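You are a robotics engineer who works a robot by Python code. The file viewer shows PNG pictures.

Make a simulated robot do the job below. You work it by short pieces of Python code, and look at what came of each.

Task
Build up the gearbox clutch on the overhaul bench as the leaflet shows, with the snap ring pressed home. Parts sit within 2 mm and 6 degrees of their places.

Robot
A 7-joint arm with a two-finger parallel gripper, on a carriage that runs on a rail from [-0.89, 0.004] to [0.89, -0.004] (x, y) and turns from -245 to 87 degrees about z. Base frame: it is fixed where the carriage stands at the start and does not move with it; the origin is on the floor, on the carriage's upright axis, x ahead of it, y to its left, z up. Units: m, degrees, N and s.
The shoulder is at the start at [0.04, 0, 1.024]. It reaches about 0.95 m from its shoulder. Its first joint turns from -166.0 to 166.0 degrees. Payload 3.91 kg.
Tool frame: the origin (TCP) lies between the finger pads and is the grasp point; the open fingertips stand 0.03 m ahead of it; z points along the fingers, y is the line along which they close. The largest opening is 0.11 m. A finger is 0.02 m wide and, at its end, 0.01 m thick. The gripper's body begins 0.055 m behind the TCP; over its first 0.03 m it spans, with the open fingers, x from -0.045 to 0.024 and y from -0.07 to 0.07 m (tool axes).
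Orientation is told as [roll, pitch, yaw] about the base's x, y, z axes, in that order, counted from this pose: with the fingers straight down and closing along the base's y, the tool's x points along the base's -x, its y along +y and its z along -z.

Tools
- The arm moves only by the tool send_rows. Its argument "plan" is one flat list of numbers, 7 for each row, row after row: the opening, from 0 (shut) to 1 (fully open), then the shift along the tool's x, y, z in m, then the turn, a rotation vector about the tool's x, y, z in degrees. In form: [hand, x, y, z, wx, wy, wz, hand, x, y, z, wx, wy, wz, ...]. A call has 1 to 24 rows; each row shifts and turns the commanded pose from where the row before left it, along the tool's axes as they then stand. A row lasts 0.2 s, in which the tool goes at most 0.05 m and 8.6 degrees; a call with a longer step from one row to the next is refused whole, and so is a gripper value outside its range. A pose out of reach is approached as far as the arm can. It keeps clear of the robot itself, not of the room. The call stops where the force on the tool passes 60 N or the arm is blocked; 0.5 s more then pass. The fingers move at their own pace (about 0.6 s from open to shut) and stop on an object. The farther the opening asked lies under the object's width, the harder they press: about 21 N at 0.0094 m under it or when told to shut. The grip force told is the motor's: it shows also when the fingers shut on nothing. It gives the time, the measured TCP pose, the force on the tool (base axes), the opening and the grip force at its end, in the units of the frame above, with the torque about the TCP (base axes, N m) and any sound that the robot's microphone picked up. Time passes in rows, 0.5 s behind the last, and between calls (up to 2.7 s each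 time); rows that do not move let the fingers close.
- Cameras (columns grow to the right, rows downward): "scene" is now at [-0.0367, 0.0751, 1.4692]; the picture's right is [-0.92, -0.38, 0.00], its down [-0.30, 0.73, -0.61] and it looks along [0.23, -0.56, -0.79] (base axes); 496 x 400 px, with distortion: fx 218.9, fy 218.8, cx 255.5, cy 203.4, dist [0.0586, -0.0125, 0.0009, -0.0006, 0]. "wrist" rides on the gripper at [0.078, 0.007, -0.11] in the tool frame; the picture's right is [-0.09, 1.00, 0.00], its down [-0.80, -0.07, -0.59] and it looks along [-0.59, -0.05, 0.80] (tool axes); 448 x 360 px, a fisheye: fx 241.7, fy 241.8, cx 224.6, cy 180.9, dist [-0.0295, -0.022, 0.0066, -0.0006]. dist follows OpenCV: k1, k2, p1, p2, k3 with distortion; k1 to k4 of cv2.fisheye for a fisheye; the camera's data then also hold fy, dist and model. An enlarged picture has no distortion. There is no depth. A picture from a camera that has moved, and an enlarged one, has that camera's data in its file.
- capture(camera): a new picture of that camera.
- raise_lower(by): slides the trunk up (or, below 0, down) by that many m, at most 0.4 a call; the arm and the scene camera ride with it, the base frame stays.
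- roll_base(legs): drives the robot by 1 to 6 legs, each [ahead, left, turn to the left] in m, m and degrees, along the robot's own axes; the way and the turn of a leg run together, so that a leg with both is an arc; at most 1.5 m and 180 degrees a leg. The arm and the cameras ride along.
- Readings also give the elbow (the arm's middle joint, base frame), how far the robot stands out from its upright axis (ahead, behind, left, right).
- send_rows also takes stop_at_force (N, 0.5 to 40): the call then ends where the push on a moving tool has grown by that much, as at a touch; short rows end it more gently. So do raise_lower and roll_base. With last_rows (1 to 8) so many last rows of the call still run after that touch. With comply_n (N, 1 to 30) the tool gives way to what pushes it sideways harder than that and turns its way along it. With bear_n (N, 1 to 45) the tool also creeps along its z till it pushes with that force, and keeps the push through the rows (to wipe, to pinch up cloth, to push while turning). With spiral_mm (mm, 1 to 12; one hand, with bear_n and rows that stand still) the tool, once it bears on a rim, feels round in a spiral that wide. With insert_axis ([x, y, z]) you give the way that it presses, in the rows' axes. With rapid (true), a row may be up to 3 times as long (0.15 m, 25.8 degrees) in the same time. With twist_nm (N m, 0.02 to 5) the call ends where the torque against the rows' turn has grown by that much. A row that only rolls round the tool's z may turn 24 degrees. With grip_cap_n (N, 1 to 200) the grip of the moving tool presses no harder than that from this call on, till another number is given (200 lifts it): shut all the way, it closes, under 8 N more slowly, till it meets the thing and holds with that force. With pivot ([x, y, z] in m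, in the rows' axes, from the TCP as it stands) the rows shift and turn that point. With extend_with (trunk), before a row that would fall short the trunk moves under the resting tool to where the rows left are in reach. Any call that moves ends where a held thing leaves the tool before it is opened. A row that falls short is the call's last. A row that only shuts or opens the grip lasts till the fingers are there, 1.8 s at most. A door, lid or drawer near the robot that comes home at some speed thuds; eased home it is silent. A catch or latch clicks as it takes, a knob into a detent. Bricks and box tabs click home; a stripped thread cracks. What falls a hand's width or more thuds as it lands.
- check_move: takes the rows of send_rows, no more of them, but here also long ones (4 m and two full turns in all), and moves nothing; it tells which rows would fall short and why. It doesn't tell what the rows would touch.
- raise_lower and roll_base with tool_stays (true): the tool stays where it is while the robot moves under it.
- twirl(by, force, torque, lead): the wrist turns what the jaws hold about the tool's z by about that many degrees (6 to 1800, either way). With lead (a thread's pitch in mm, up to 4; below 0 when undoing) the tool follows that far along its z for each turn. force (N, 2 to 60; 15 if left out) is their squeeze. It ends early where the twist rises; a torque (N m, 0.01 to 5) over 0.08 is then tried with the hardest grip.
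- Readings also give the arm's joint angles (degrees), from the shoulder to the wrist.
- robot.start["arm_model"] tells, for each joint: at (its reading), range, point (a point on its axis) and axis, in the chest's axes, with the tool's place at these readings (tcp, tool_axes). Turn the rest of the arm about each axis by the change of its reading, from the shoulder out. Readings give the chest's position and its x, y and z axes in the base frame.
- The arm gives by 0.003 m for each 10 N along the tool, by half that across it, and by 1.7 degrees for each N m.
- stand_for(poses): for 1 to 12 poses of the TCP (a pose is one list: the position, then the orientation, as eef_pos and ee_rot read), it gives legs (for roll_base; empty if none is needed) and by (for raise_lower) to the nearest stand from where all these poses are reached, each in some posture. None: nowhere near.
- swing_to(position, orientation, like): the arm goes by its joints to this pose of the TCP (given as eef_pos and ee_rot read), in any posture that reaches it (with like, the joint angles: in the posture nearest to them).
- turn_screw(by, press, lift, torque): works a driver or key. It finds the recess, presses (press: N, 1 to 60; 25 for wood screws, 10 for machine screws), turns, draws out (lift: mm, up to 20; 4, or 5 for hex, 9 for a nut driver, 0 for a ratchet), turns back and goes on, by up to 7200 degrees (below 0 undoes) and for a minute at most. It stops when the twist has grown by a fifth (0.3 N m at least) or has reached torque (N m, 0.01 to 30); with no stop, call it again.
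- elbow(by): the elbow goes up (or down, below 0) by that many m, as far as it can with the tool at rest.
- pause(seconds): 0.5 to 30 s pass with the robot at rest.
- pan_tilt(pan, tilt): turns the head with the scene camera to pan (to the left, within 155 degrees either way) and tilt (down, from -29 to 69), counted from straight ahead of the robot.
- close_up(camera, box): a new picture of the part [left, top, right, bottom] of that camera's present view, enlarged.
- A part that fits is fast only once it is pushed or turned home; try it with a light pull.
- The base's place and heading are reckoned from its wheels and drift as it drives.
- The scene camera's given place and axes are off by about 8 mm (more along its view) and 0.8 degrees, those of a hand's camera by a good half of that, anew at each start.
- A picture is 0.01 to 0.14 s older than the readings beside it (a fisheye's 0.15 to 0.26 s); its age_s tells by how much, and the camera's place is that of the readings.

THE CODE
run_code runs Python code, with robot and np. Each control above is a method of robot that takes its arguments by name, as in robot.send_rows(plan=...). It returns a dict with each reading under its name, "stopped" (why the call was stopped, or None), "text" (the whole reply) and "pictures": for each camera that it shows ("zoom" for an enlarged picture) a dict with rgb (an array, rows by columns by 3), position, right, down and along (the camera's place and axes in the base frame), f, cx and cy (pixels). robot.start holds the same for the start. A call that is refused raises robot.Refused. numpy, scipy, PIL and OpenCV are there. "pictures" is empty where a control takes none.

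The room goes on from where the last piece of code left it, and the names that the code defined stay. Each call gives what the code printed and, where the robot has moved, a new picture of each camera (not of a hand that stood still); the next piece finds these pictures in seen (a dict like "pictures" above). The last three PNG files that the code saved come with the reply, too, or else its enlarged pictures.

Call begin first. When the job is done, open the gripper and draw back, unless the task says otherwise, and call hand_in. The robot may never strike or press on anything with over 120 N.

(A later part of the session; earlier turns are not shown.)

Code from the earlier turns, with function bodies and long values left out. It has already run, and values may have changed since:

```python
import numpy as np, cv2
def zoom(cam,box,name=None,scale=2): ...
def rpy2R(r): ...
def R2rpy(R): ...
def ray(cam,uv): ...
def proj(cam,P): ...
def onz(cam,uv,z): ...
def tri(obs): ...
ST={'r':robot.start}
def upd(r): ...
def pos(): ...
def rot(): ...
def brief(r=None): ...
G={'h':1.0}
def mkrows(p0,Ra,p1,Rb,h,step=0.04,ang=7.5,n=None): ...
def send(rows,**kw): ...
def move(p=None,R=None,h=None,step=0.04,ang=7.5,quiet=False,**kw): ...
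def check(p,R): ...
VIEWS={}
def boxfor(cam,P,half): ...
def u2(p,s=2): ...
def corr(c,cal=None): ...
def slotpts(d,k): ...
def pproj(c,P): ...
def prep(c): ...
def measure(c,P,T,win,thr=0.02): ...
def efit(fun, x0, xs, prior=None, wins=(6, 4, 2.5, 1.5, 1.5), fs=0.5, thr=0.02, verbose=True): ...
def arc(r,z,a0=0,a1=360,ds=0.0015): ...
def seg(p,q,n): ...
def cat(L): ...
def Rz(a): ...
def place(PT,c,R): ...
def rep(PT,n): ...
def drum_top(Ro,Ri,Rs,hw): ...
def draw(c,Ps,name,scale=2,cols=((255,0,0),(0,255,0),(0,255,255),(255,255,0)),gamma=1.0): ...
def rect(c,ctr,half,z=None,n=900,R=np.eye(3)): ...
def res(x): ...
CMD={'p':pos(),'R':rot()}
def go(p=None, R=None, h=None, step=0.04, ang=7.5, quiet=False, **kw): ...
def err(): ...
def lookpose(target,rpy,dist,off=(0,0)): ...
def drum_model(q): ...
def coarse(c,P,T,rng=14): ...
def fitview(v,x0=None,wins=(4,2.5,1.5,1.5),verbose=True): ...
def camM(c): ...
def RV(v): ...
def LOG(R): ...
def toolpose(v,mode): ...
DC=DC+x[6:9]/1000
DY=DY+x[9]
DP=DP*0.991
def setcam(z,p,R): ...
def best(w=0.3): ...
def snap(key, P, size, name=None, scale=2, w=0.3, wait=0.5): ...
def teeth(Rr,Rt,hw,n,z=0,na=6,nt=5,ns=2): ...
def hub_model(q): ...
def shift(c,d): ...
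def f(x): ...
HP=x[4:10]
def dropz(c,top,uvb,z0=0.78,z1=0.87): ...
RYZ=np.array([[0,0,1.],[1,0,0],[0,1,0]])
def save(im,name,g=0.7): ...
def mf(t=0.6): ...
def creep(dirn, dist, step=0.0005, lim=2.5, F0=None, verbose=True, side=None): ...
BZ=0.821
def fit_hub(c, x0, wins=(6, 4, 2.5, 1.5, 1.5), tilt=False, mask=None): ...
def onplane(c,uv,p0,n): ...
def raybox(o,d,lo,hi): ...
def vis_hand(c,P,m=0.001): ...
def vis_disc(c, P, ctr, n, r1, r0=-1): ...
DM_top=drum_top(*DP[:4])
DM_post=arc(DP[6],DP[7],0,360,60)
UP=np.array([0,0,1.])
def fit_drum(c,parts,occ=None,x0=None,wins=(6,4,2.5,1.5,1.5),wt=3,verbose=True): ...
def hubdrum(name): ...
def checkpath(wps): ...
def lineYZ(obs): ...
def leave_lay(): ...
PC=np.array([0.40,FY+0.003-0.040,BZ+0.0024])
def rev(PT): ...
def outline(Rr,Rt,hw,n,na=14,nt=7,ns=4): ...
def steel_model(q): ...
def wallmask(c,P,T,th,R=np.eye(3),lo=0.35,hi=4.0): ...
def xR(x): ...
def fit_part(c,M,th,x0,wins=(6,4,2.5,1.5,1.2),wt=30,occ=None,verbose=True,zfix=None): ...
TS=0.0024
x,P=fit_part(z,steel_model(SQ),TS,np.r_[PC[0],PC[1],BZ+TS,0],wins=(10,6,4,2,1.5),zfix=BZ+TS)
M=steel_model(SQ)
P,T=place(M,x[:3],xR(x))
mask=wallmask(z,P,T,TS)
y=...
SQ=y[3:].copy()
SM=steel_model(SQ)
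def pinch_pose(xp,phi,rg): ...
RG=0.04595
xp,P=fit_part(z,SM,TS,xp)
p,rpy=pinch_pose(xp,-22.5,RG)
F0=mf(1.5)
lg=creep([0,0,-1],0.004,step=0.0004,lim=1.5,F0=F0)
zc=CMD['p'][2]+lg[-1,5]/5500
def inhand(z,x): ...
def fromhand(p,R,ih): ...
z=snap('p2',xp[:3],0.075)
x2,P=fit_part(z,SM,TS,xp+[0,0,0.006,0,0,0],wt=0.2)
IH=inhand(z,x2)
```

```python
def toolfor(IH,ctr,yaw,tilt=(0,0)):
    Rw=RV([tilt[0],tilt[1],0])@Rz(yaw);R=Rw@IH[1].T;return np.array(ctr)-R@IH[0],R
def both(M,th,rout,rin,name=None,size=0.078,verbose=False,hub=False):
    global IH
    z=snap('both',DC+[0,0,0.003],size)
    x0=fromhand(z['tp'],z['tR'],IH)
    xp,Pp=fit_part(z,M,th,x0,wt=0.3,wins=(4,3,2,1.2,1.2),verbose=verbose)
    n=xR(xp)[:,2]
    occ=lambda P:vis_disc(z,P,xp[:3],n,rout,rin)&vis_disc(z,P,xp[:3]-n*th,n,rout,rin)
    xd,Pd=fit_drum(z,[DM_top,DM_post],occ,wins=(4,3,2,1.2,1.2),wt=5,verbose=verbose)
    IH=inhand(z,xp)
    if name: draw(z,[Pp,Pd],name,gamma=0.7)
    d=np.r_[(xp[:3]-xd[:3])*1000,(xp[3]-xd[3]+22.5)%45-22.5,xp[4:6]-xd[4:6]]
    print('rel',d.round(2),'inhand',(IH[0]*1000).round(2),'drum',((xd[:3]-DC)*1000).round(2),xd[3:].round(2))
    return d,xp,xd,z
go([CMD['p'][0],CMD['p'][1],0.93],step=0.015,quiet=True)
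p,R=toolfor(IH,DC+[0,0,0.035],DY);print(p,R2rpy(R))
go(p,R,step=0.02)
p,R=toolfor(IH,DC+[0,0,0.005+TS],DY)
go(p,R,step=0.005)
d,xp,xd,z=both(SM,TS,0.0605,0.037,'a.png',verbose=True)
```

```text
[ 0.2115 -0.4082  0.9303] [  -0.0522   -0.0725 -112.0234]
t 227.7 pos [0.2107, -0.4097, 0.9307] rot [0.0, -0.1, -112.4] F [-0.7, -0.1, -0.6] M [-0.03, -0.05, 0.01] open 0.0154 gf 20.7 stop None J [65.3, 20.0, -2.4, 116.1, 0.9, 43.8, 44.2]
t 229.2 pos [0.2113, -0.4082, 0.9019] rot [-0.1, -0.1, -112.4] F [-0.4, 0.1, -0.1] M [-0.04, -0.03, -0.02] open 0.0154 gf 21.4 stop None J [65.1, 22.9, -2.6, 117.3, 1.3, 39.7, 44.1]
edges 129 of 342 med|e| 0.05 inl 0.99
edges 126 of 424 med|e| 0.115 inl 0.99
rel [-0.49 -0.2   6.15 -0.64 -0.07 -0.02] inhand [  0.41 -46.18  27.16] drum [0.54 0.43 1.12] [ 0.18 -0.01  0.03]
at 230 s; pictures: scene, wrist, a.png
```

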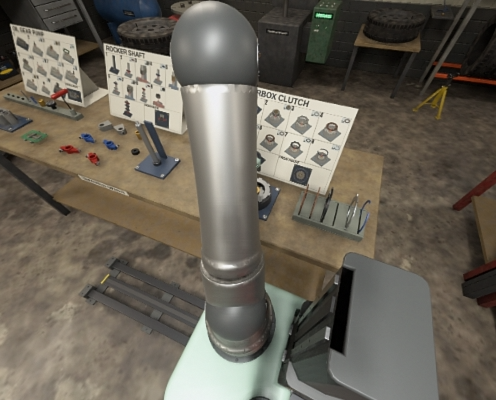

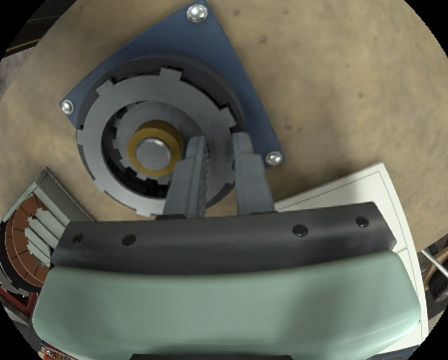

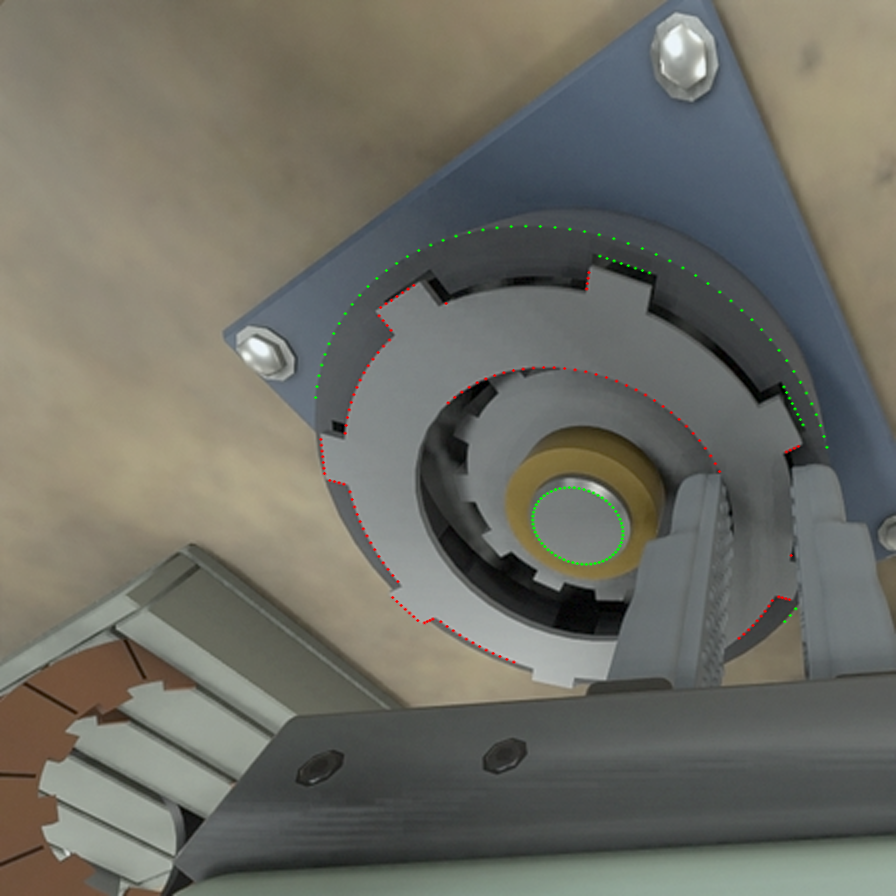

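```python
def base_lines(o,zb=-0.041):
    return cat([place(seg([0.080+o[k]/1000,-0.074,zb],[0.080+o[k]/1000,0.074,zb],40),[0,0,0],Rz(90*k)) for k in range(4)])
def vis_cyl(c,P,ctr,r,z0,z1):
    v=np.ones(len(P),bool)
    for zz in np.linspace(z0,z1,5): v&=vis_disc(c,P,np.r_[ctr[:2],zz],UP,r)
    return v
def fit_drum(c,parts,occ=None,x0=None,wins=(6,4,2.5,1.5,1.5),wt=3,verbose=True):
    M=cat(parts);x0=np.r_[DC,DY,0,0] if x0 is None else x0
    P0=place(M,x0[:3],Rz(x0[3]))[0];mask=vis_hand(c,P0)
    B0=place(base_lines(np.zeros(4)),x0[:3],Rz(x0[3]))[0];mb=vis_hand(c,B0)&vis_cyl(c,B0,x0,0.067,x0[2]-0.04,x0[2])
    if occ: mask&=occ(P0);mb&=occ(B0)
    def f(x): return [(c,*place(M,x[:3],xR(x)),mask),(c,*place(base_lines(x[6:]),x[:3],xR(x)),mb)]
    x=efit(f,np.r_[x0,0,0,0,0],[1e-3]*3+[1]*7,prior=lambda x:np.r_[x[4:6]*wt,x[6:]*0.1],wins=wins,verbose=verbose)
    it=f(x);return x[:6],np.r_[it[0][1][mask],it[1][1][mb]]
for v in ('c4','c8','c0','c5'):
    c=setcam(VIEWS[v],VIEWS[v]['tp'],VIEWS[v]['tR']);c['open']=0.11
    xa,P=fit_drum(c,[DM_top,DM_post]);xb,P=fit_drum(c,[arc(DP[0],0,0,360,140),DM_post]);print(v,xa,xb)
d,xp,xd,z=both(SM,TS,0.0605,0.037,'a.png',size=0.066,verbose=True)
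def nudge(dxyz=(0,0,0),dyaw=0,ctr=None,tilt=(0,0),n=1):
    # shift (mm) and turn about ctr
    ctr=CMD['p']+CMD['R']@IH[0] if ctr is None else ctr
    Q=RV([tilt[0],tilt[1],0])@Rz(dyaw)
    p=ctr+Q@(CMD['p']-ctr)+np.array(dxyz)/1000;R=Q@CMD['R']
    rows=mkrows(CMD['p'],CMD['R'],p,R,G['h'],n=n);r=send(rows);CMD['p']=p;CMD['R']=R
    if r['stopped']: print('STOP',r['stopped'])
    return r
for i in range(4):
    print('cmd',(-d[[0,1,3]]*0.7).round(2));nudge([-d[0]*0.7,-d[1]*0.7,0],-d[3]*0.7)
    d,xp,xd,z=both(SM,TS,0.0605,0.037,None,size=0.066)
draw(z,[place(SM,xp[:3],xR(xp))[0]],'b.png',gamma=0.7);
```

```text
edges 465 of 584 med|e| 0.083 inl 0.99
edges 248 of 360 med|e| 0.081 inl 0.98
c4 [ 0.1691 -0.3909  0.8687 -0.3064 -0.009   0.0371] [ 0.1691 -0.3909  0.8686 -0.3162 -0.0279 -0.0039]
edges 493 of 584 med|e| 0.077 inl 0.99
edges 275 of 360 med|e| 0.077 inl 0.97
c8 [ 0.1685 -0.3906  0.868  -0.2747 -0.0166  0.0172] [ 0.1685 -0.3906  0.868  -0.2742 -0.0911 -0.0317]
edges 504 of 584 med|e| 0.077 inl 0.97
edges 291 of 360 med|e| 0.091 inl 0.97
c0 [ 0.1686 -0.3905  0.8691 -0.2638  0.0445 -0.0358] [ 0.1686 -0.3905  0.8691 -0.2659  0.0601  0.0177]
edges 456 of 584 med|e| 0.092 inl 0.94
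edges 238 of 360 med|e| 0.114 inl 0.91
c5 [ 0.1694 -0.3905  0.8679 -0.1379  0.1237 -0.0544] [ 0.1694 -0.3905  0.8679 -0.1718  0.1409 -0.0808]
edges 134 of 342 med|e| 0.064 inl 1.0
edges 168 of 584 med|e| 0.111 inl 0.96
rel [-0.47 -0.24  6.3  -0.59 -0.05 -0.01] inhand [  0.37 -46.16  27.19] drum [0.52 0.43 0.98] [ 0.11 -0.01  0.04]
cmd [0.33 0.17 0.41]
rel [-0.57 -0.63  5.87 -0.07 -0.06 -0.04] inhand [  0.37 -46.16  27.16] drum [0.82 0.85 1.33] [-0.    0.01  0.06]
cmd [0.4  0.44 0.05]
rel [-0.18 -0.05  5.98 -0.07 -0.05 -0.03] inhand [  0.36 -46.14  27.16] drum [0.93 0.3  1.37] [ 0.03 -0.01  0.04]
cmd [0.12 0.03 0.05]
rel [-0.17  0.    6.   -0.06 -0.06 -0.03] inhand [  0.37 -46.15  27.18] drum [1.01 0.29 1.34] [ 0.04 -0.    0.04]
cmd [ 0.12 -0.    0.04]
rel [-0.14 -0.46  6.03  0.41 -0.1  -0.13] inhand [  0.37 -46.15  27.2 ] drum [1.1  0.45 1.2 ] [-0.12 -0.04  0.02]
at 234 s; pictures: scene, wrist, a.png, b.png
```

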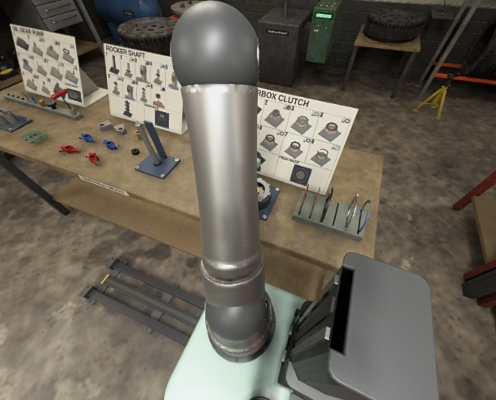

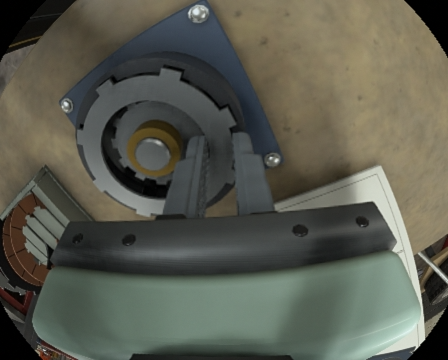

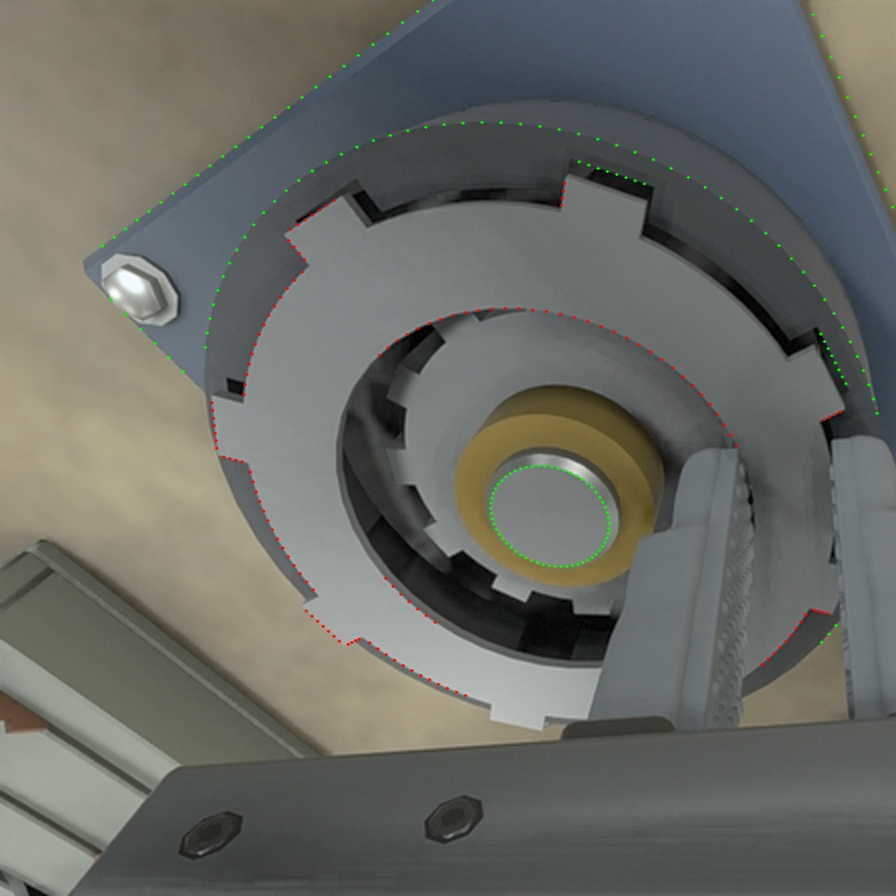

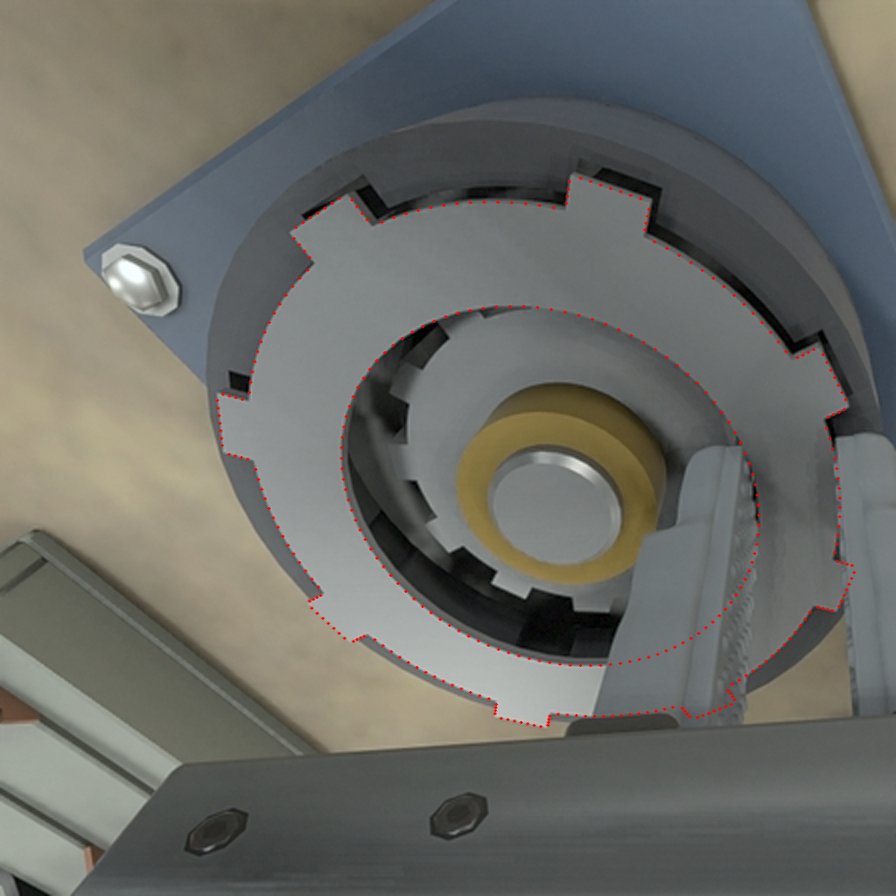

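```python
def taberr(d):
    a=np.radians(np.arange(8)*45+DY);return np.abs(-np.sin(a)*d[0]+np.cos(a)*d[1]+57*np.radians(d[3])).max()
def tiltvec(deg):
    e=-(CMD['R']@IH[0])*[1,1,0];e/=np.linalg.norm(e)   # from plate centre to pinch
    return np.cross(e,UP)[:2]*deg                        # raises pinch side
def lowhigh(d,th):
    t=np.hypot(d[4],d[5]);s=54.4*np.sin(np.radians(t));return d[2]-th*1000-s,d[2]-th*1000+s
def servo(meas,tol=0.25,n=8,g=0.7,errf=taberr):
    for i in range(n):
        d,xp,xd,z=meas()
        if errf(d)<tol and np.hypot(d[0],d[1])<tol+0.05: break
        nudge([-d[0]*g,-d[1]*g,0],-d[3]*g if abs(d[3])>0.08 else 0)
    else: d,xp,xd,z=meas()
    return d,xp,xd,z
meas=lambda name=None:both(SM,TS,0.0605,0.037,name,size=0.066)
nudge(tilt=tiltvec(2.5),n=3)
d,xp,xd,z=servo(meas);print(lowhigh(d,TS),taberr(d))
F0=mf(1.5)
for k in range(3):
    nudge([0,0,-0.8]);d,xp,xd,z=meas();print('   ',np.round(lowhigh(d,TS),2),round(taberr(d),2),(mf()-F0).round(2))
    if taberr(d)>0.45: break
meas('a.png');
```

```text
rel [-0.35 -0.18  6.36  0.35 -0.73 -2.32] inhand [  0.38 -46.14  27.21] drum [0.95 0.38 0.53] [-0.1  -0.09 -0.07]
rel [-0.16  0.13  5.94  0.   -0.79 -2.31] inhand [  0.36 -46.16  27.19] drum [1.01 0.3  0.88] [-0.19 -0.08 -0.05]
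(np.float64(1.2182570035625906), np.float64(5.859068552565603)) 0.21139113479819652
rel [-0.1   0.08  5.71 -0.07 -0.81 -2.31] inhand [  0.37 -46.15  27.2 ] drum [1.17 0.68 0.73] [-0.11 -0.06 -0.05]
    [0.98 5.63] 0.2 [-0.38  0.11  0.2 ]
rel [-0.09  0.04  4.4  -0.1  -0.84 -2.33] inhand [  0.38 -46.19  27.22] drum [0.69 0.84 1.03] [-0.09 -0.04 -0.04]
    [-0.35  4.35] 0.19 [0.24 0.11 0.24]
rel [-0.03 -0.03  4.13 -0.1  -0.87 -2.35] inhand [  0.37 -46.2   27.23] drum [0.64 0.91 0.64] [-0.09 -0.04 -0.04]
    [-0.65  4.11] 0.14 [ 0.2  -0.28 -0.16]
rel [-0.04 -0.03  4.14 -0.09 -0.86 -2.35] inhand [  0.37 -46.2   27.23] drum [0.65 0.9  0.66] [-0.09 -0.04 -0.04]
at 243 s; pictures: scene, wrist, a.png
```

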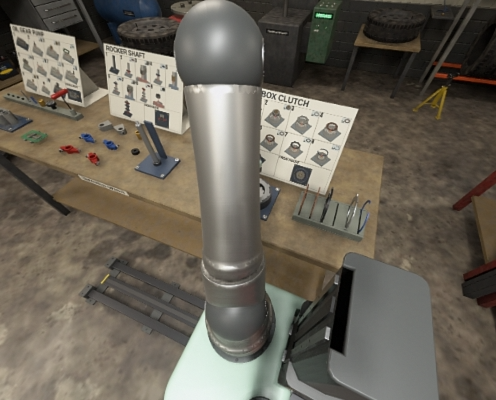

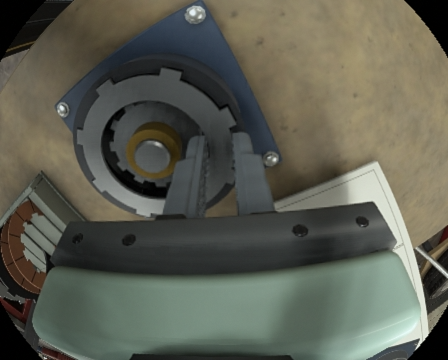

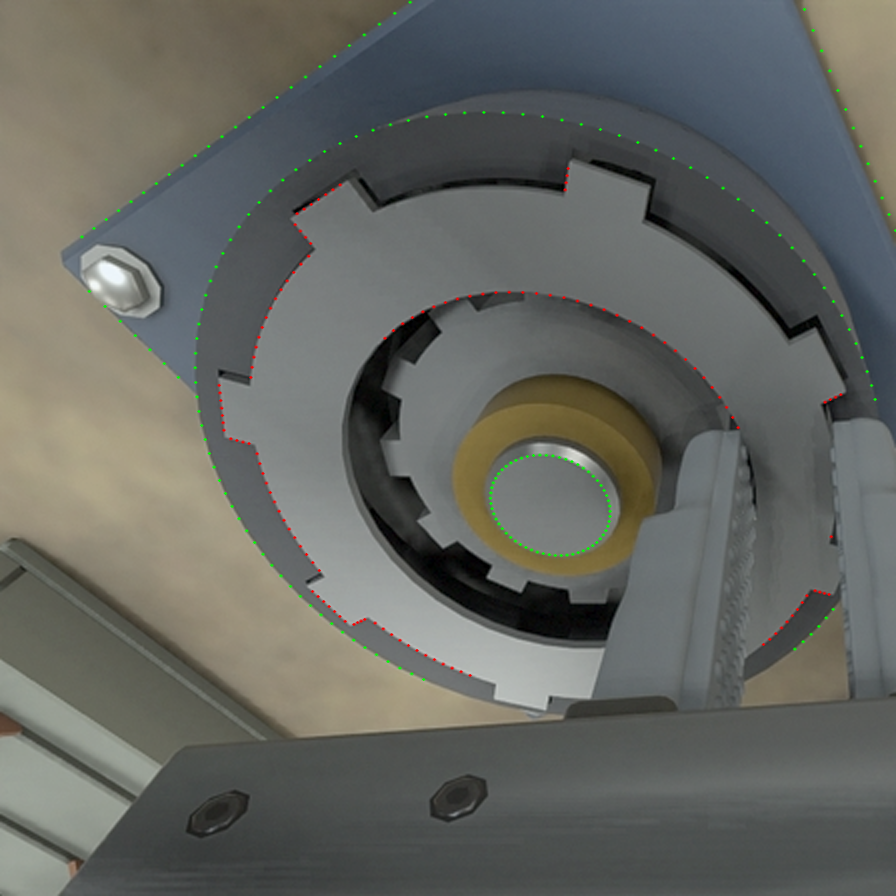

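```python
def descend(meas,th,F0,nmax=9,step=0.7,flim=1.2,errf=taberr):
    t0=None
    for k in range(nmax):
        nudge([0,0,-step]);d,xp,xd,z=meas();F=mf()-F0;tl=np.hypot(d[4],d[5]);t0=t0 or tl
        print('   ',np.round(lowhigh(d,th),2),round(errf(d),2),F.round(2),round(tl,2))
        if F[2]>flim or np.linalg.norm(F[:2])>2.5 or abs(tl-t0)>0.5: break
    return d,xp,xd,z
d,xp,xd,z=descend(meas,TS,F0)
meas('a.png');
```

```text
rel [ 0.03 -0.09  3.85 -0.08 -0.89 -2.36] inhand [  0.35 -46.2   27.22] drum [0.57 1.   0.32] [-0.09 -0.04 -0.04]
    [-0.95  3.84] 0.17 [-0.05  0.03 -0.19] 2.52
rel [ 0.79  0.06  3.16 -0.15 -0.74 -2.34] inhand [  0.4  -46.18  27.22] drum [0.21 0.77 0.41] [-0.11 -0.04 -0.02]
    [-1.58  3.09] 0.94 [ 0.26 -0.18 -0.09] 2.46
rel [ 0.78 -0.13  2.46 -0.11 -0.69 -2.31] inhand [  0.37 -46.18  27.18] drum [0.66 0.82 0.14] [-0.1  -0.04 -0.03]
    [-2.23  2.34] 0.9 [-0.08 -0.18  0.45] 2.41
rel [ 0.65 -0.14  1.5  -0.12 -0.59 -2.13] inhand [  0.4  -46.26  27.01] drum [0.02 1.12 0.81] [-0.11 -0.04 -0.04]
    [-3.   1.2] 0.77 [-0.04 -0.22 -0.12] 2.21
rel [ 0.65 -0.21  1.06 -0.09 -0.59 -2.14] inhand [  0.43 -46.27  27.02] drum [0.03 1.2  0.56] [-0.12 -0.05 -0.05]
    [-3.44  0.77] 0.74 [-0.12 -0.26  0.16] 2.22
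rel [ 0.65 -0.21  0.66 -0.1  -0.6  -2.13] inhand [  0.41 -46.27  27.05] drum [0.23 0.85 0.54] [-0.12 -0.04 -0.06]
    [-3.85  0.36] 0.74 [0.   0.09 0.85] 2.22
rel [ 0.61 -0.23  0.49 -0.07 -0.69 -2.2 ] inhand [  0.41 -46.28  27.02] drum [0.28 0.8  0.14] [-0.09 -0.08 -0.07]
    [-4.1   0.27] 0.67 [-0.21  0.59  4.09] 2.3
rel [ 0.64 -0.23  0.51 -0.09 -0.68 -2.2 ] inhand [  0.41 -46.28  27.03] drum [0.25 0.8  0.11] [-0.07 -0.1  -0.06]
at 254 s; pictures: scene, wrist, a.png
```

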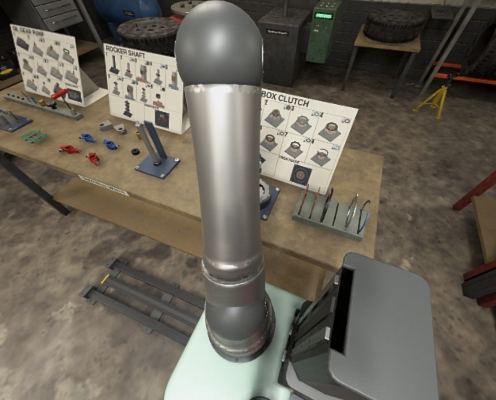

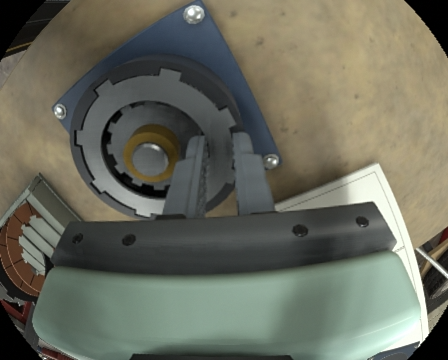

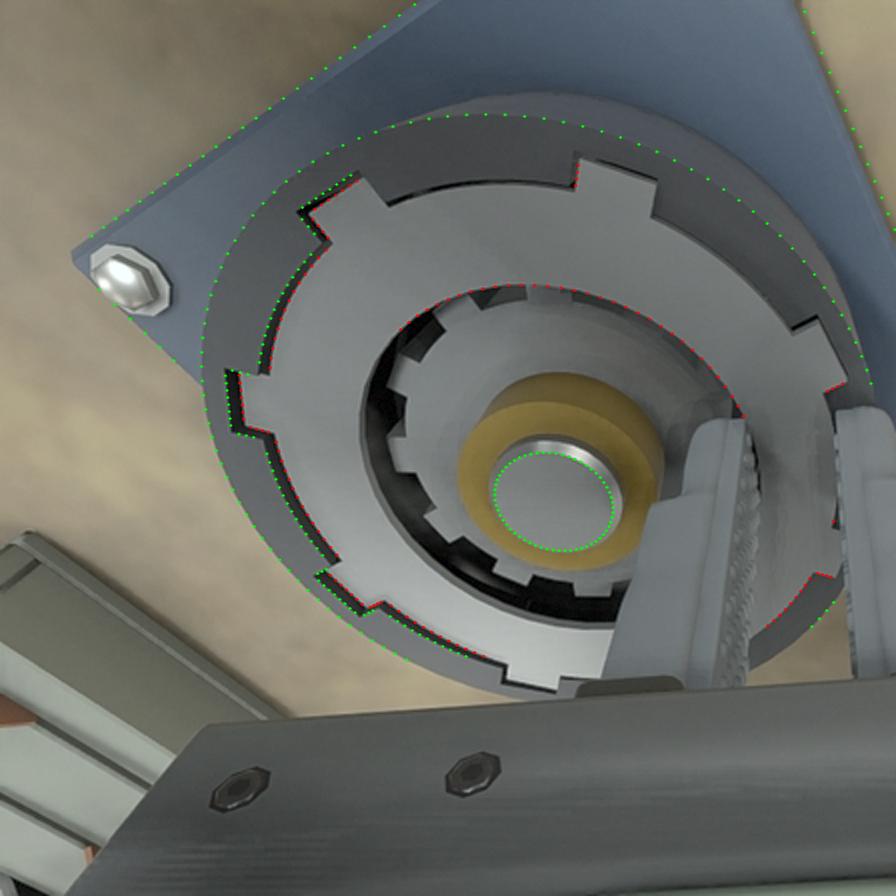

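```python
nudge([0,0,0.6]);print(mf()-F0)
for i in range(5):
    d,xp,xd,z=meas()
    if np.hypot(d[0],d[1])<0.35: break
    nudge([-d[0]*0.6,-d[1]*0.6,0])
print(mf()-F0,lowhigh(d,TS))
if np.hypot(d[0],d[1])<0.45:
    r=go(h=0.22);print(r['text'])
    go(CMD['p']+[0,0,0.03],step=0.01)
    z=snap('after1',DC,0.075,'a.png')
```

```text
[ 0.16 -0.26  1.43]
rel [ 0.61 -0.21  0.52 -0.06 -0.66 -2.16] inhand [  0.41 -46.28  27.06] drum [0.24 0.8  0.59] [-0.09 -0.04 -0.03]
rel [ 0.62 -0.22  0.52 -0.06 -0.66 -2.16] inhand [  0.41 -46.28  27.07] drum [-0.02  0.89  0.59] [-0.09 -0.05 -0.03]
rel [-0.48  0.22  0.33 -0.1  -0.7  -2.15] inhand [  0.38 -46.31  27.16] drum [0.36 0.66 0.18] [-0.08 -0.07 -0.02]
rel [-0.46  0.22  0.36 -0.07 -0.69 -2.16] inhand [  0.38 -46.28  27.12] drum [0.58 0.55 0.19] [-0.11 -0.07 -0.03]
rel [-0.45  0.22  0.37 -0.06 -0.7  -2.16] inhand [  0.38 -46.27  27.12] drum [0.76 0.46 0.18] [-0.1  -0.06 -0.04]
[ 0.16 -0.16  1.18] (np.float64(-4.180340501581078), np.float64(0.12384669757902333))
at 260 s; pictures: scene, wrist, 417_zoom.png, 420_zoom.png, 423_zoom.png
```

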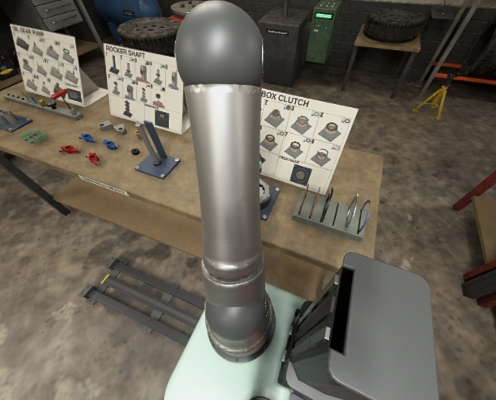

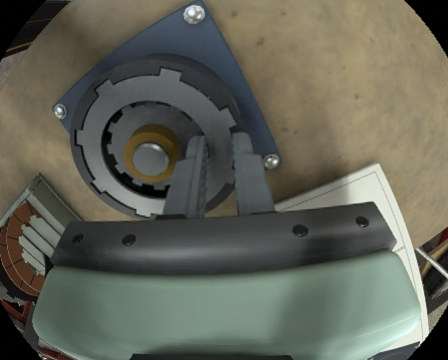

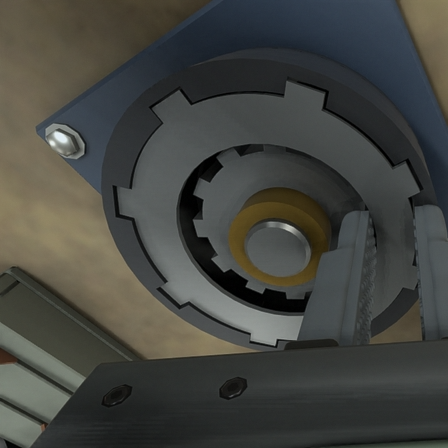

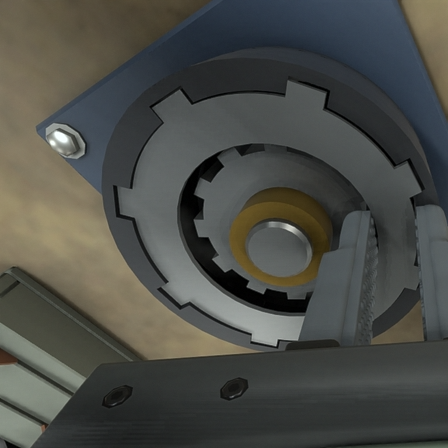

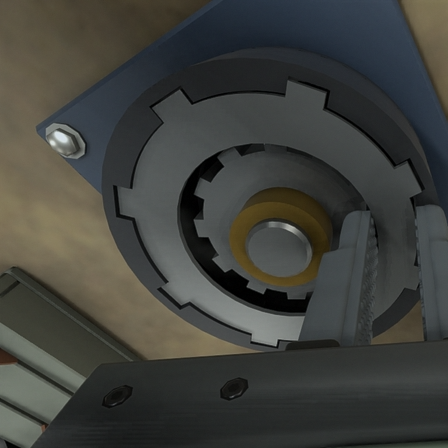

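```python
r=go(h=0.22);print(r['text'])
go(CMD['p']+[0,0,0.03],step=0.01)
go([DC[0],DC[1],0.97],[0,0,-90],h=1.0)
z=snap('after1',DC,0.072,'a.png')
```

```text
t 260.6 pos [0.2094, -0.4084, 0.8973] rot [2.7, 0.0, -112.0] F [-0.5, -0.5, 2.3] M [-0.03, -0.03, 0.05] open 0.0246 gf 0.5 stop None J [67.1, 22.7, -1.3, 118.7, 4.0, 37.0, 40.6]
time_s: 260.6
eef_pos: [0.2094, -0.4084, 0.8973]
ee_rot: [2.7, 0.0, -112.0]
force: [-0.5, -0.5, 2.3]
mean force: [-0.48, 0.36, 1.63]
moment: [-0.03, -0.03, 0.05]
opening: 0.0246
gripper_force: 0.5
joint angles: [67.1, 22.7, -1.3, 118.7, 4.0, 37.0, 40.6]
elbow: [0.109, -0.1659, 1.3614]
joints allow a turn about the tool's z of: [180.0, -270.0]
trunk travel left (down, up): [-0.469, 0.121]
robot x, y, heading: [-0.0023, -0.0009, -0.1]
stands out: [1.1, 1.1, 0.22, 0.461]
chest position: [-0.0003, 0.0007, 1.0227]
chest axes: [[1.0, 0.0, 0.0001], [0.0, 1.0, -0.0001], [-0.0001, 0.0001, 1.0]]
head pan, tilt: [-67.6, 52.5]
t 261.9 pos [0.211, -0.4078, 0.9278] rot [2.4, 0.0, -112.1] F [0.4, 0.3, -0.6] M [-0.02, -0.03, 0.0] open 0.0248 gf 0.0 stop None J [66.5, 19.4, -1.9, 117.5, 3.7, 41.5, 41.0]
t 263.0 pos [0.1666, -0.3919, 0.9689] rot [0.2, -0.1, -90.1] F [0.5, -0.8, -0.2] M [0.02, -0.01, 0.04] open 0.1099 gf 0.1 stop None J [71.7, 12.3, -0.4, 119.6, 0.2, 48.0, 17.8]
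at 263 s; pictures: scene, wrist, a.png
```

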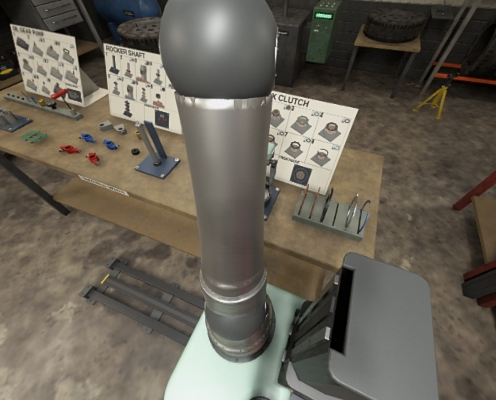

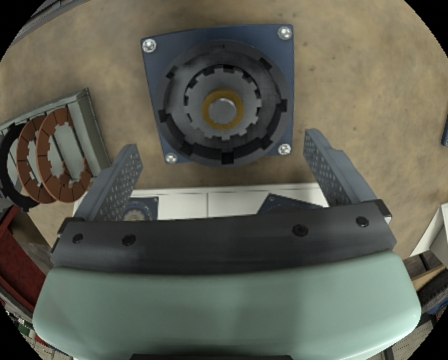

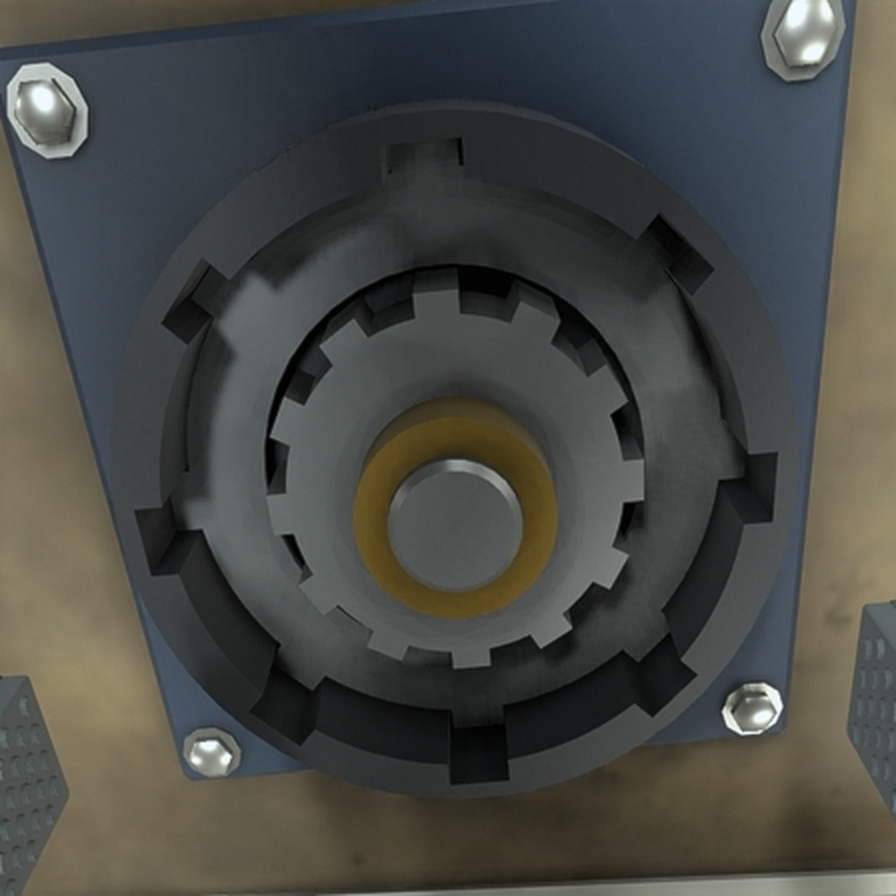

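```python
def vis_drum(c,P,xd):
    # points under the rim plane: visible only through the bore or slots
    o=c['position'];d=P-o;t=(xd[2]-o[2])/d[:,2];q=(o+d*t[:,None]-xd[:3])@Rz(xd[3]);rr=np.hypot(q[:,0],q[:,1])
    a=(np.degrees(np.arctan2(q[:,1],q[:,0]))+22.5)%45-22.5
    slot=(np.abs(rr*np.sin(np.radians(a)))<0.0058)&(rr<0.0593)
    return (t>=1)|(rr<0.0543)|slot
def vis_hub(c,P,xd):
    v=np.ones(len(P),bool)
    for zz in (-0.0098,-0.016,-0.022): v&=vis_disc(c,P,xd[:3]+[0,0,zz],UP,0.0378)
    return v&vis_cyl(c,P,xd,0.0198,xd[2]-0.01,xd[2]+0.005)
def look_in(M,th,ztop,yaw0=0,yaws=(-90,-200),names='ab',hubocc=True,pitch=0,thr=0.02):
    obs=[]
    for yw,nm in zip(yaws,names):
        p,R=lookpose(DC,[0,pitch,yw],0.23);go(p,R,h=1.0,quiet=True)
        z=snap('in%s'%nm,DC,0.068);xd,Pd=fit_drum(z,[DM_top,DM_post],verbose=False)
        # re-reference the camera to the nominal drum frame
        Q=Rz(DY)@xR(xd).T;c=dict(z);c['position']=DC+Q@(z['position']-xd[:3]);c['tp']=DC+Q@(z['tp']-xd[:3]);c['tR']=Q@z['tR']
        for k in ('right','down','along'): c[k]=Q@z[k]
        obs.append(c)
    return obs,fit_in(obs,M,th,ztop,yaw0,names,hubocc,thr)
XD=np.r_[DC,DY,0,0]
def fit_in(obs,M,th,ztop,yaw0=0,names='ab',hubocc=True,thr=0.02,x0=None):
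    x=np.r_[DC+[0,0,ztop],DY+yaw0,0,0] if x0 is None else x0
    for ws in ((5,3),(2,1.5,1.5)):
        P,T=place(M,x[:3],xR(x))
        masks=[vis_hand(c,P)&vis_drum(c,P,XD)&(vis_hub(c,P,XD) if hubocc else True)&wallmask(c,P,T,th) for c in obs]
        x=efit(lambda x:[(c,*place(M,x[:3],xR(x)),m) for c,m in zip(obs,masks)],x,[1e-3]*3+[1]*3,prior=lambda x:np.r_[x[4:6]*0.05,(x[3]-DY-yaw0)*0.02],wins=ws,thr=thr,verbose=len(ws)==3)
    for c,m,nm in zip(obs,masks,names): draw(c,[place(M,x[:3],xR(x))[0][m]],nm+'.png',gamma=0.6)
    print('in drum: offset mm',((x[:3]-DC)*1000).round(2),'yaw',round(x[3]-DY,2),'tilt',x[4:].round(2))
    return x
obs,x=look_in(SM,TS,-0.0237)
def hub_in(obs):
    M=hub_model(HP);x=efit(lambda x:[(c,*place(M,x[:3],xR(x))) for c in obs],np.r_[DC-[0,0,0.0098],HYAW,0,0],[1e-3]*3+[1]*3,wins=(4,2.5,1.5,1.5))
    print('hub: offset mm',((x[:3]-DC)*1000).round(2),'yaw',round(x[3]-DY,2),'tilt',x[4:].round(2));return x
HYAW=0.15;xh=hub_in(obs);HYAW=xh[3]
```

```text
edges 373 of 684 med|e| 0.132 inl 0.96
in drum: offset mm [  0.09   0.09 -23.28] yaw 0.29 tilt [-0.12  0.17]
edges 550 of 600 med|e| 0.163 inl 0.93
hub: offset mm [  0.12   0.04 -10.  ] yaw 0.37 tilt [-0.08 -0.08]
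at 268 s; pictures: scene, wrist, a.png, b.png
```

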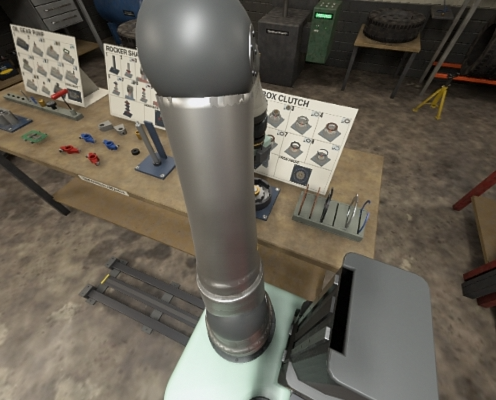

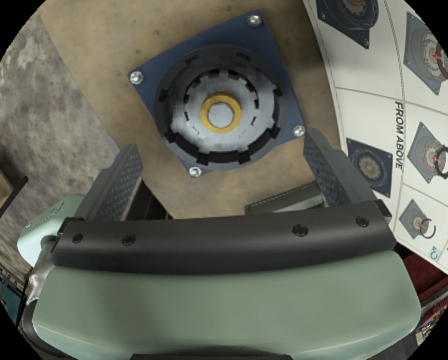

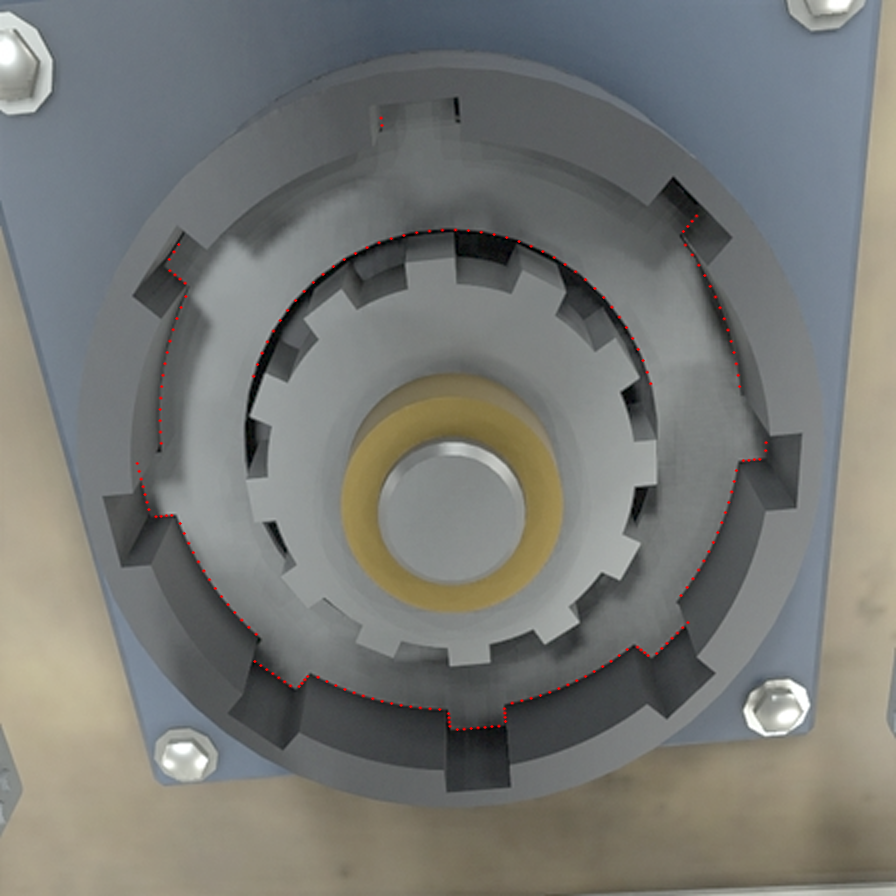

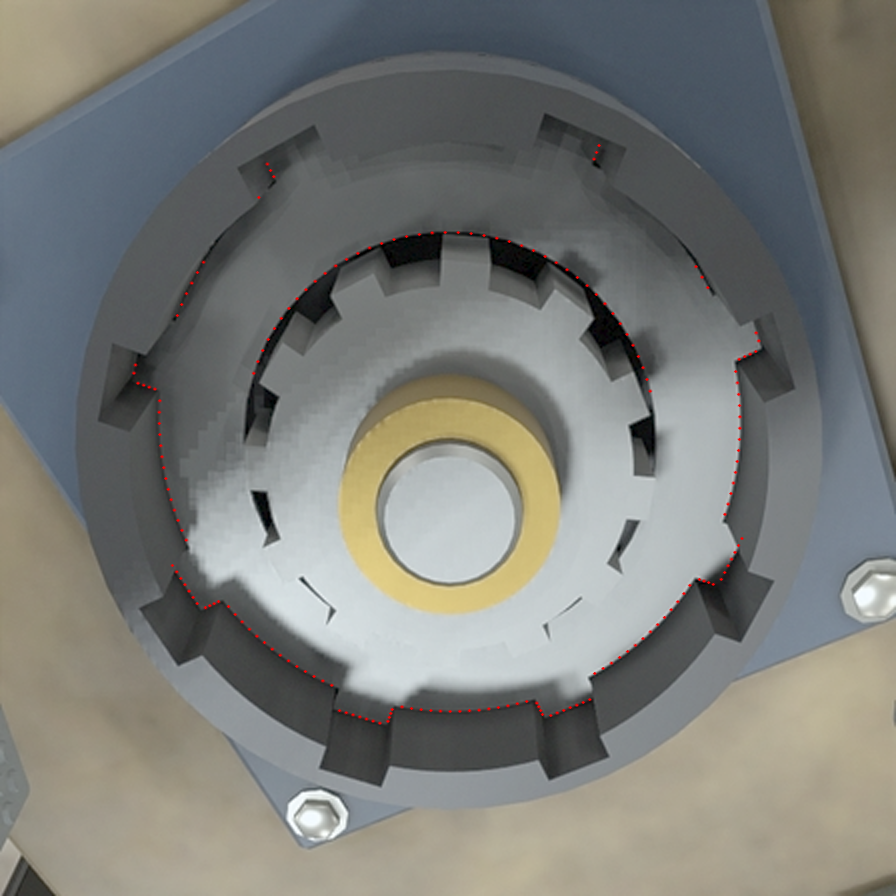

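```python
def rack_fit(z,x0,cy,cz,R,th,name,a0=25,a1=85):
    # outer edges of both faces of an upright plate; angle 90 = top, 0 = +y side
    def f(x):
        L=[]
        for s in (-1,1):
            P,T=arc(R,s*x[1]/2,a0,a1,40);L.append(place((P,T),[x[0],cy,cz],Rz(x[2])@RYZ))
        P,T=cat(L);return [(z,P,T,vis_hand(z,P))]
    best_=None
    for dx in np.arange(-0.003,0.00301,0.00025):
        it=f([x0+dx,th,DY])[0];q,n,ok=measure(z,it[1],it[2],1.5,0.03)
        sc=(ok&it[3]).sum()-np.abs(((q-pproj(z,it[1]))*n).sum(1))[ok].sum()*0.3
        if best_ is None or sc>best_[0]: best_=(sc,dx)
    x=efit(f,[x0+best_[1],th,DY],[1e-3,1e-3,1],prior=lambda x:np.r_[(x[1]-th)*2000,(x[2]-DY)*1],wins=(2.5,1.5,1.5))
    draw(z,[f(x)[0][1]],name);print('plate x,th,yaw',x,'offset from tool mm',(x[0]-z['tp'][0])*1000);return x
go([0.12,-0.38,1.03],[0,0,-120],h=0.2,quiet=True)
go([-0.0075,-0.409,1.02],[0,0,-90.2],quiet=True)
go([-0.0075,-0.409,0.975],step=0.012)
z=snap('f1a',[-0.0075,-0.39,0.92],0.045)
xr=rack_fit(z,-0.0075,-0.409,0.878,0.0535,0.0035,'a.png')
```

```text
t 273.7 pos [-0.0103, -0.4086, 0.9732] rot [-0.3, -0.1, -90.4] F [-0.1, 0.0, -0.6] M [-0.05, 0.0, -0.01] open 0.022 gf 0.0 stop None J [84.5, 12.4, -13.8, 119.2, 3.6, 48.8, -9.9]
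edges 80 of 80 med|e| 0.104 inl 0.99
plate x,th,yaw [-0.0054  0.003  -0.3128] offset from tool mm 2.9786995634485165
at 274 s; pictures: scene, wrist, a.png
```

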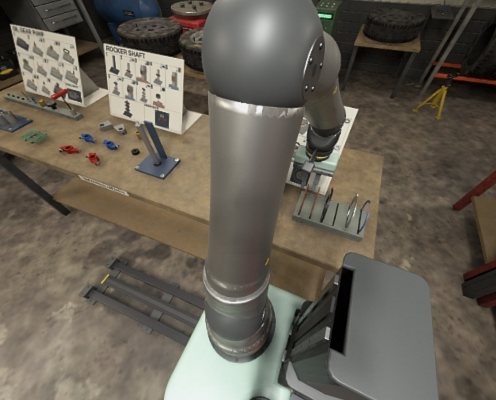

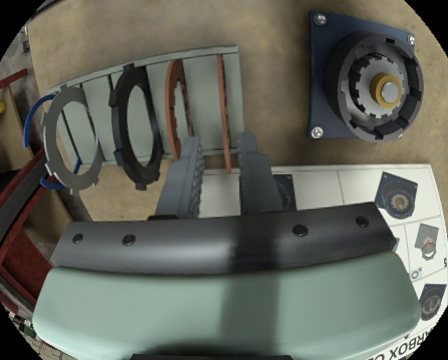

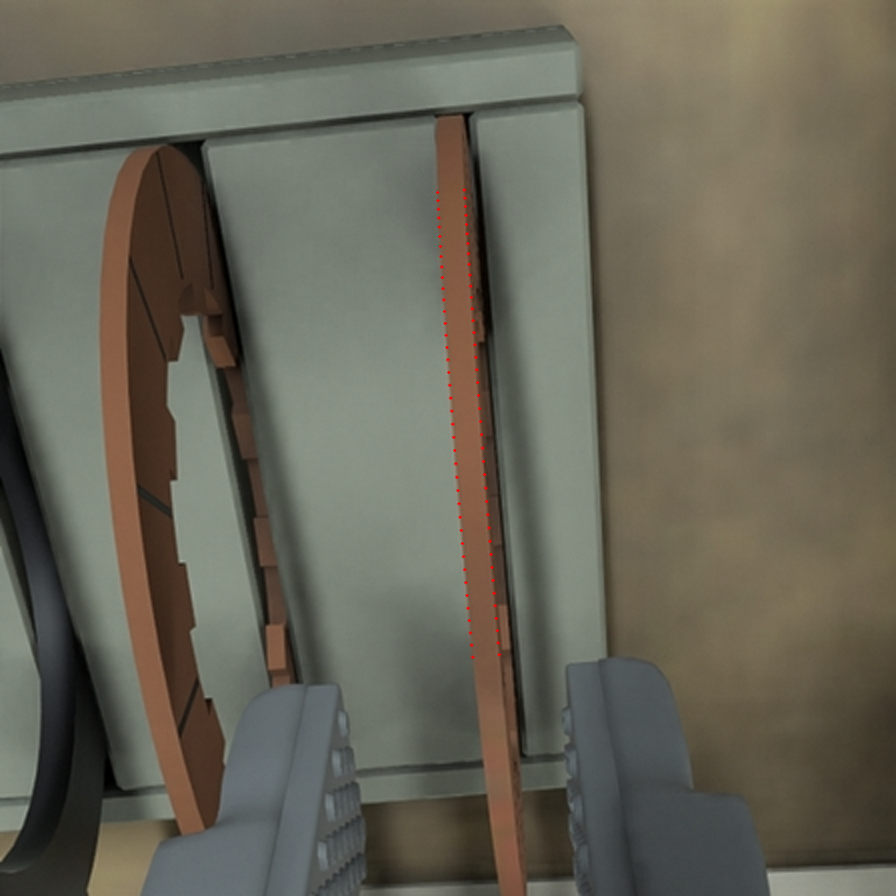

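```python
TF=0.003
def rack_pick(x0,cy,cz,R,th,ztcp,tag,a0=25,a1=85):
    go([x0,CMD['p'][1],ztcp],step=0.005,quiet=True)
    for i in range(4):
        z=snap(tag,[x0,cy+0.02,cz+0.045],0.04)
        xr=rack_fit(z,x0,cy,cz,R,th,'a.png',a0,a1);off=xr[0]-z['tp'][0]
        if abs(off)<0.0005: break
        go(CMD['p']+[off*0.7,0,0],quiet=True)
    if abs(off)>0.0012: print('not centred');return False
    go(h=(th+0.005)/0.11,quiet=True);print(mf())
    go(h=0.0);F=mf();print(F)
    if np.linalg.norm(F)>5 or ST['r']['opening']<th-0.0015: return False
    go(CMD['p']+[0,0,0.006],step=0.002,quiet=True);F=mf();print(F)
    if np.linalg.norm(F)>5: return False
    go(CMD['p']+[0,0,0.03],step=0.005,quiet=True);print(mf())
    go([CMD['p'][0],CMD['p'][1],1.10],step=0.02);print(mf())
    return True
ok=rack_pick(xr[0],-0.409,0.878,0.0535,TF,0.9465,'f1b');print(ok)
```

```text
edges 80 of 80 med|e| 0.105 inl 1.0
plate x,th,yaw [-0.0062  0.003  -0.3581] offset from tool mm -0.37428510555283234
[ 0.16 -0.17  0.11]
t 277.9 pos [-0.0068, -0.41, 0.9456] rot [-0.2, -0.1, -90.4] F [0.1, 0.0, 0.1] M [0.01, -0.06, 0.0] open 0.0026 gf 20.9 stop None J [84.4, 15.2, -13.5, 120.9, 4.7, 44.3, -10.5]
[ 0.28  0.34 -0.29]
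[ 0.46  0.19 -0.9 ]
[ 0.24 -0.39 -0.66]
t 284.2 pos [-0.0054, -0.4085, 1.0987] rot [-0.2, -0.1, -90.4] F [1.1, -0.5, -0.6] M [0.01, -0.02, -0.02] open 0.0026 gf 20.9 stop None J [81.5, 3.9, -15.6, 107.8, 0.9, 68.5, -6.9]
[ 0.14 -0.35 -0.59]
True
at 285 s; pictures: scene, wrist, a.png
```

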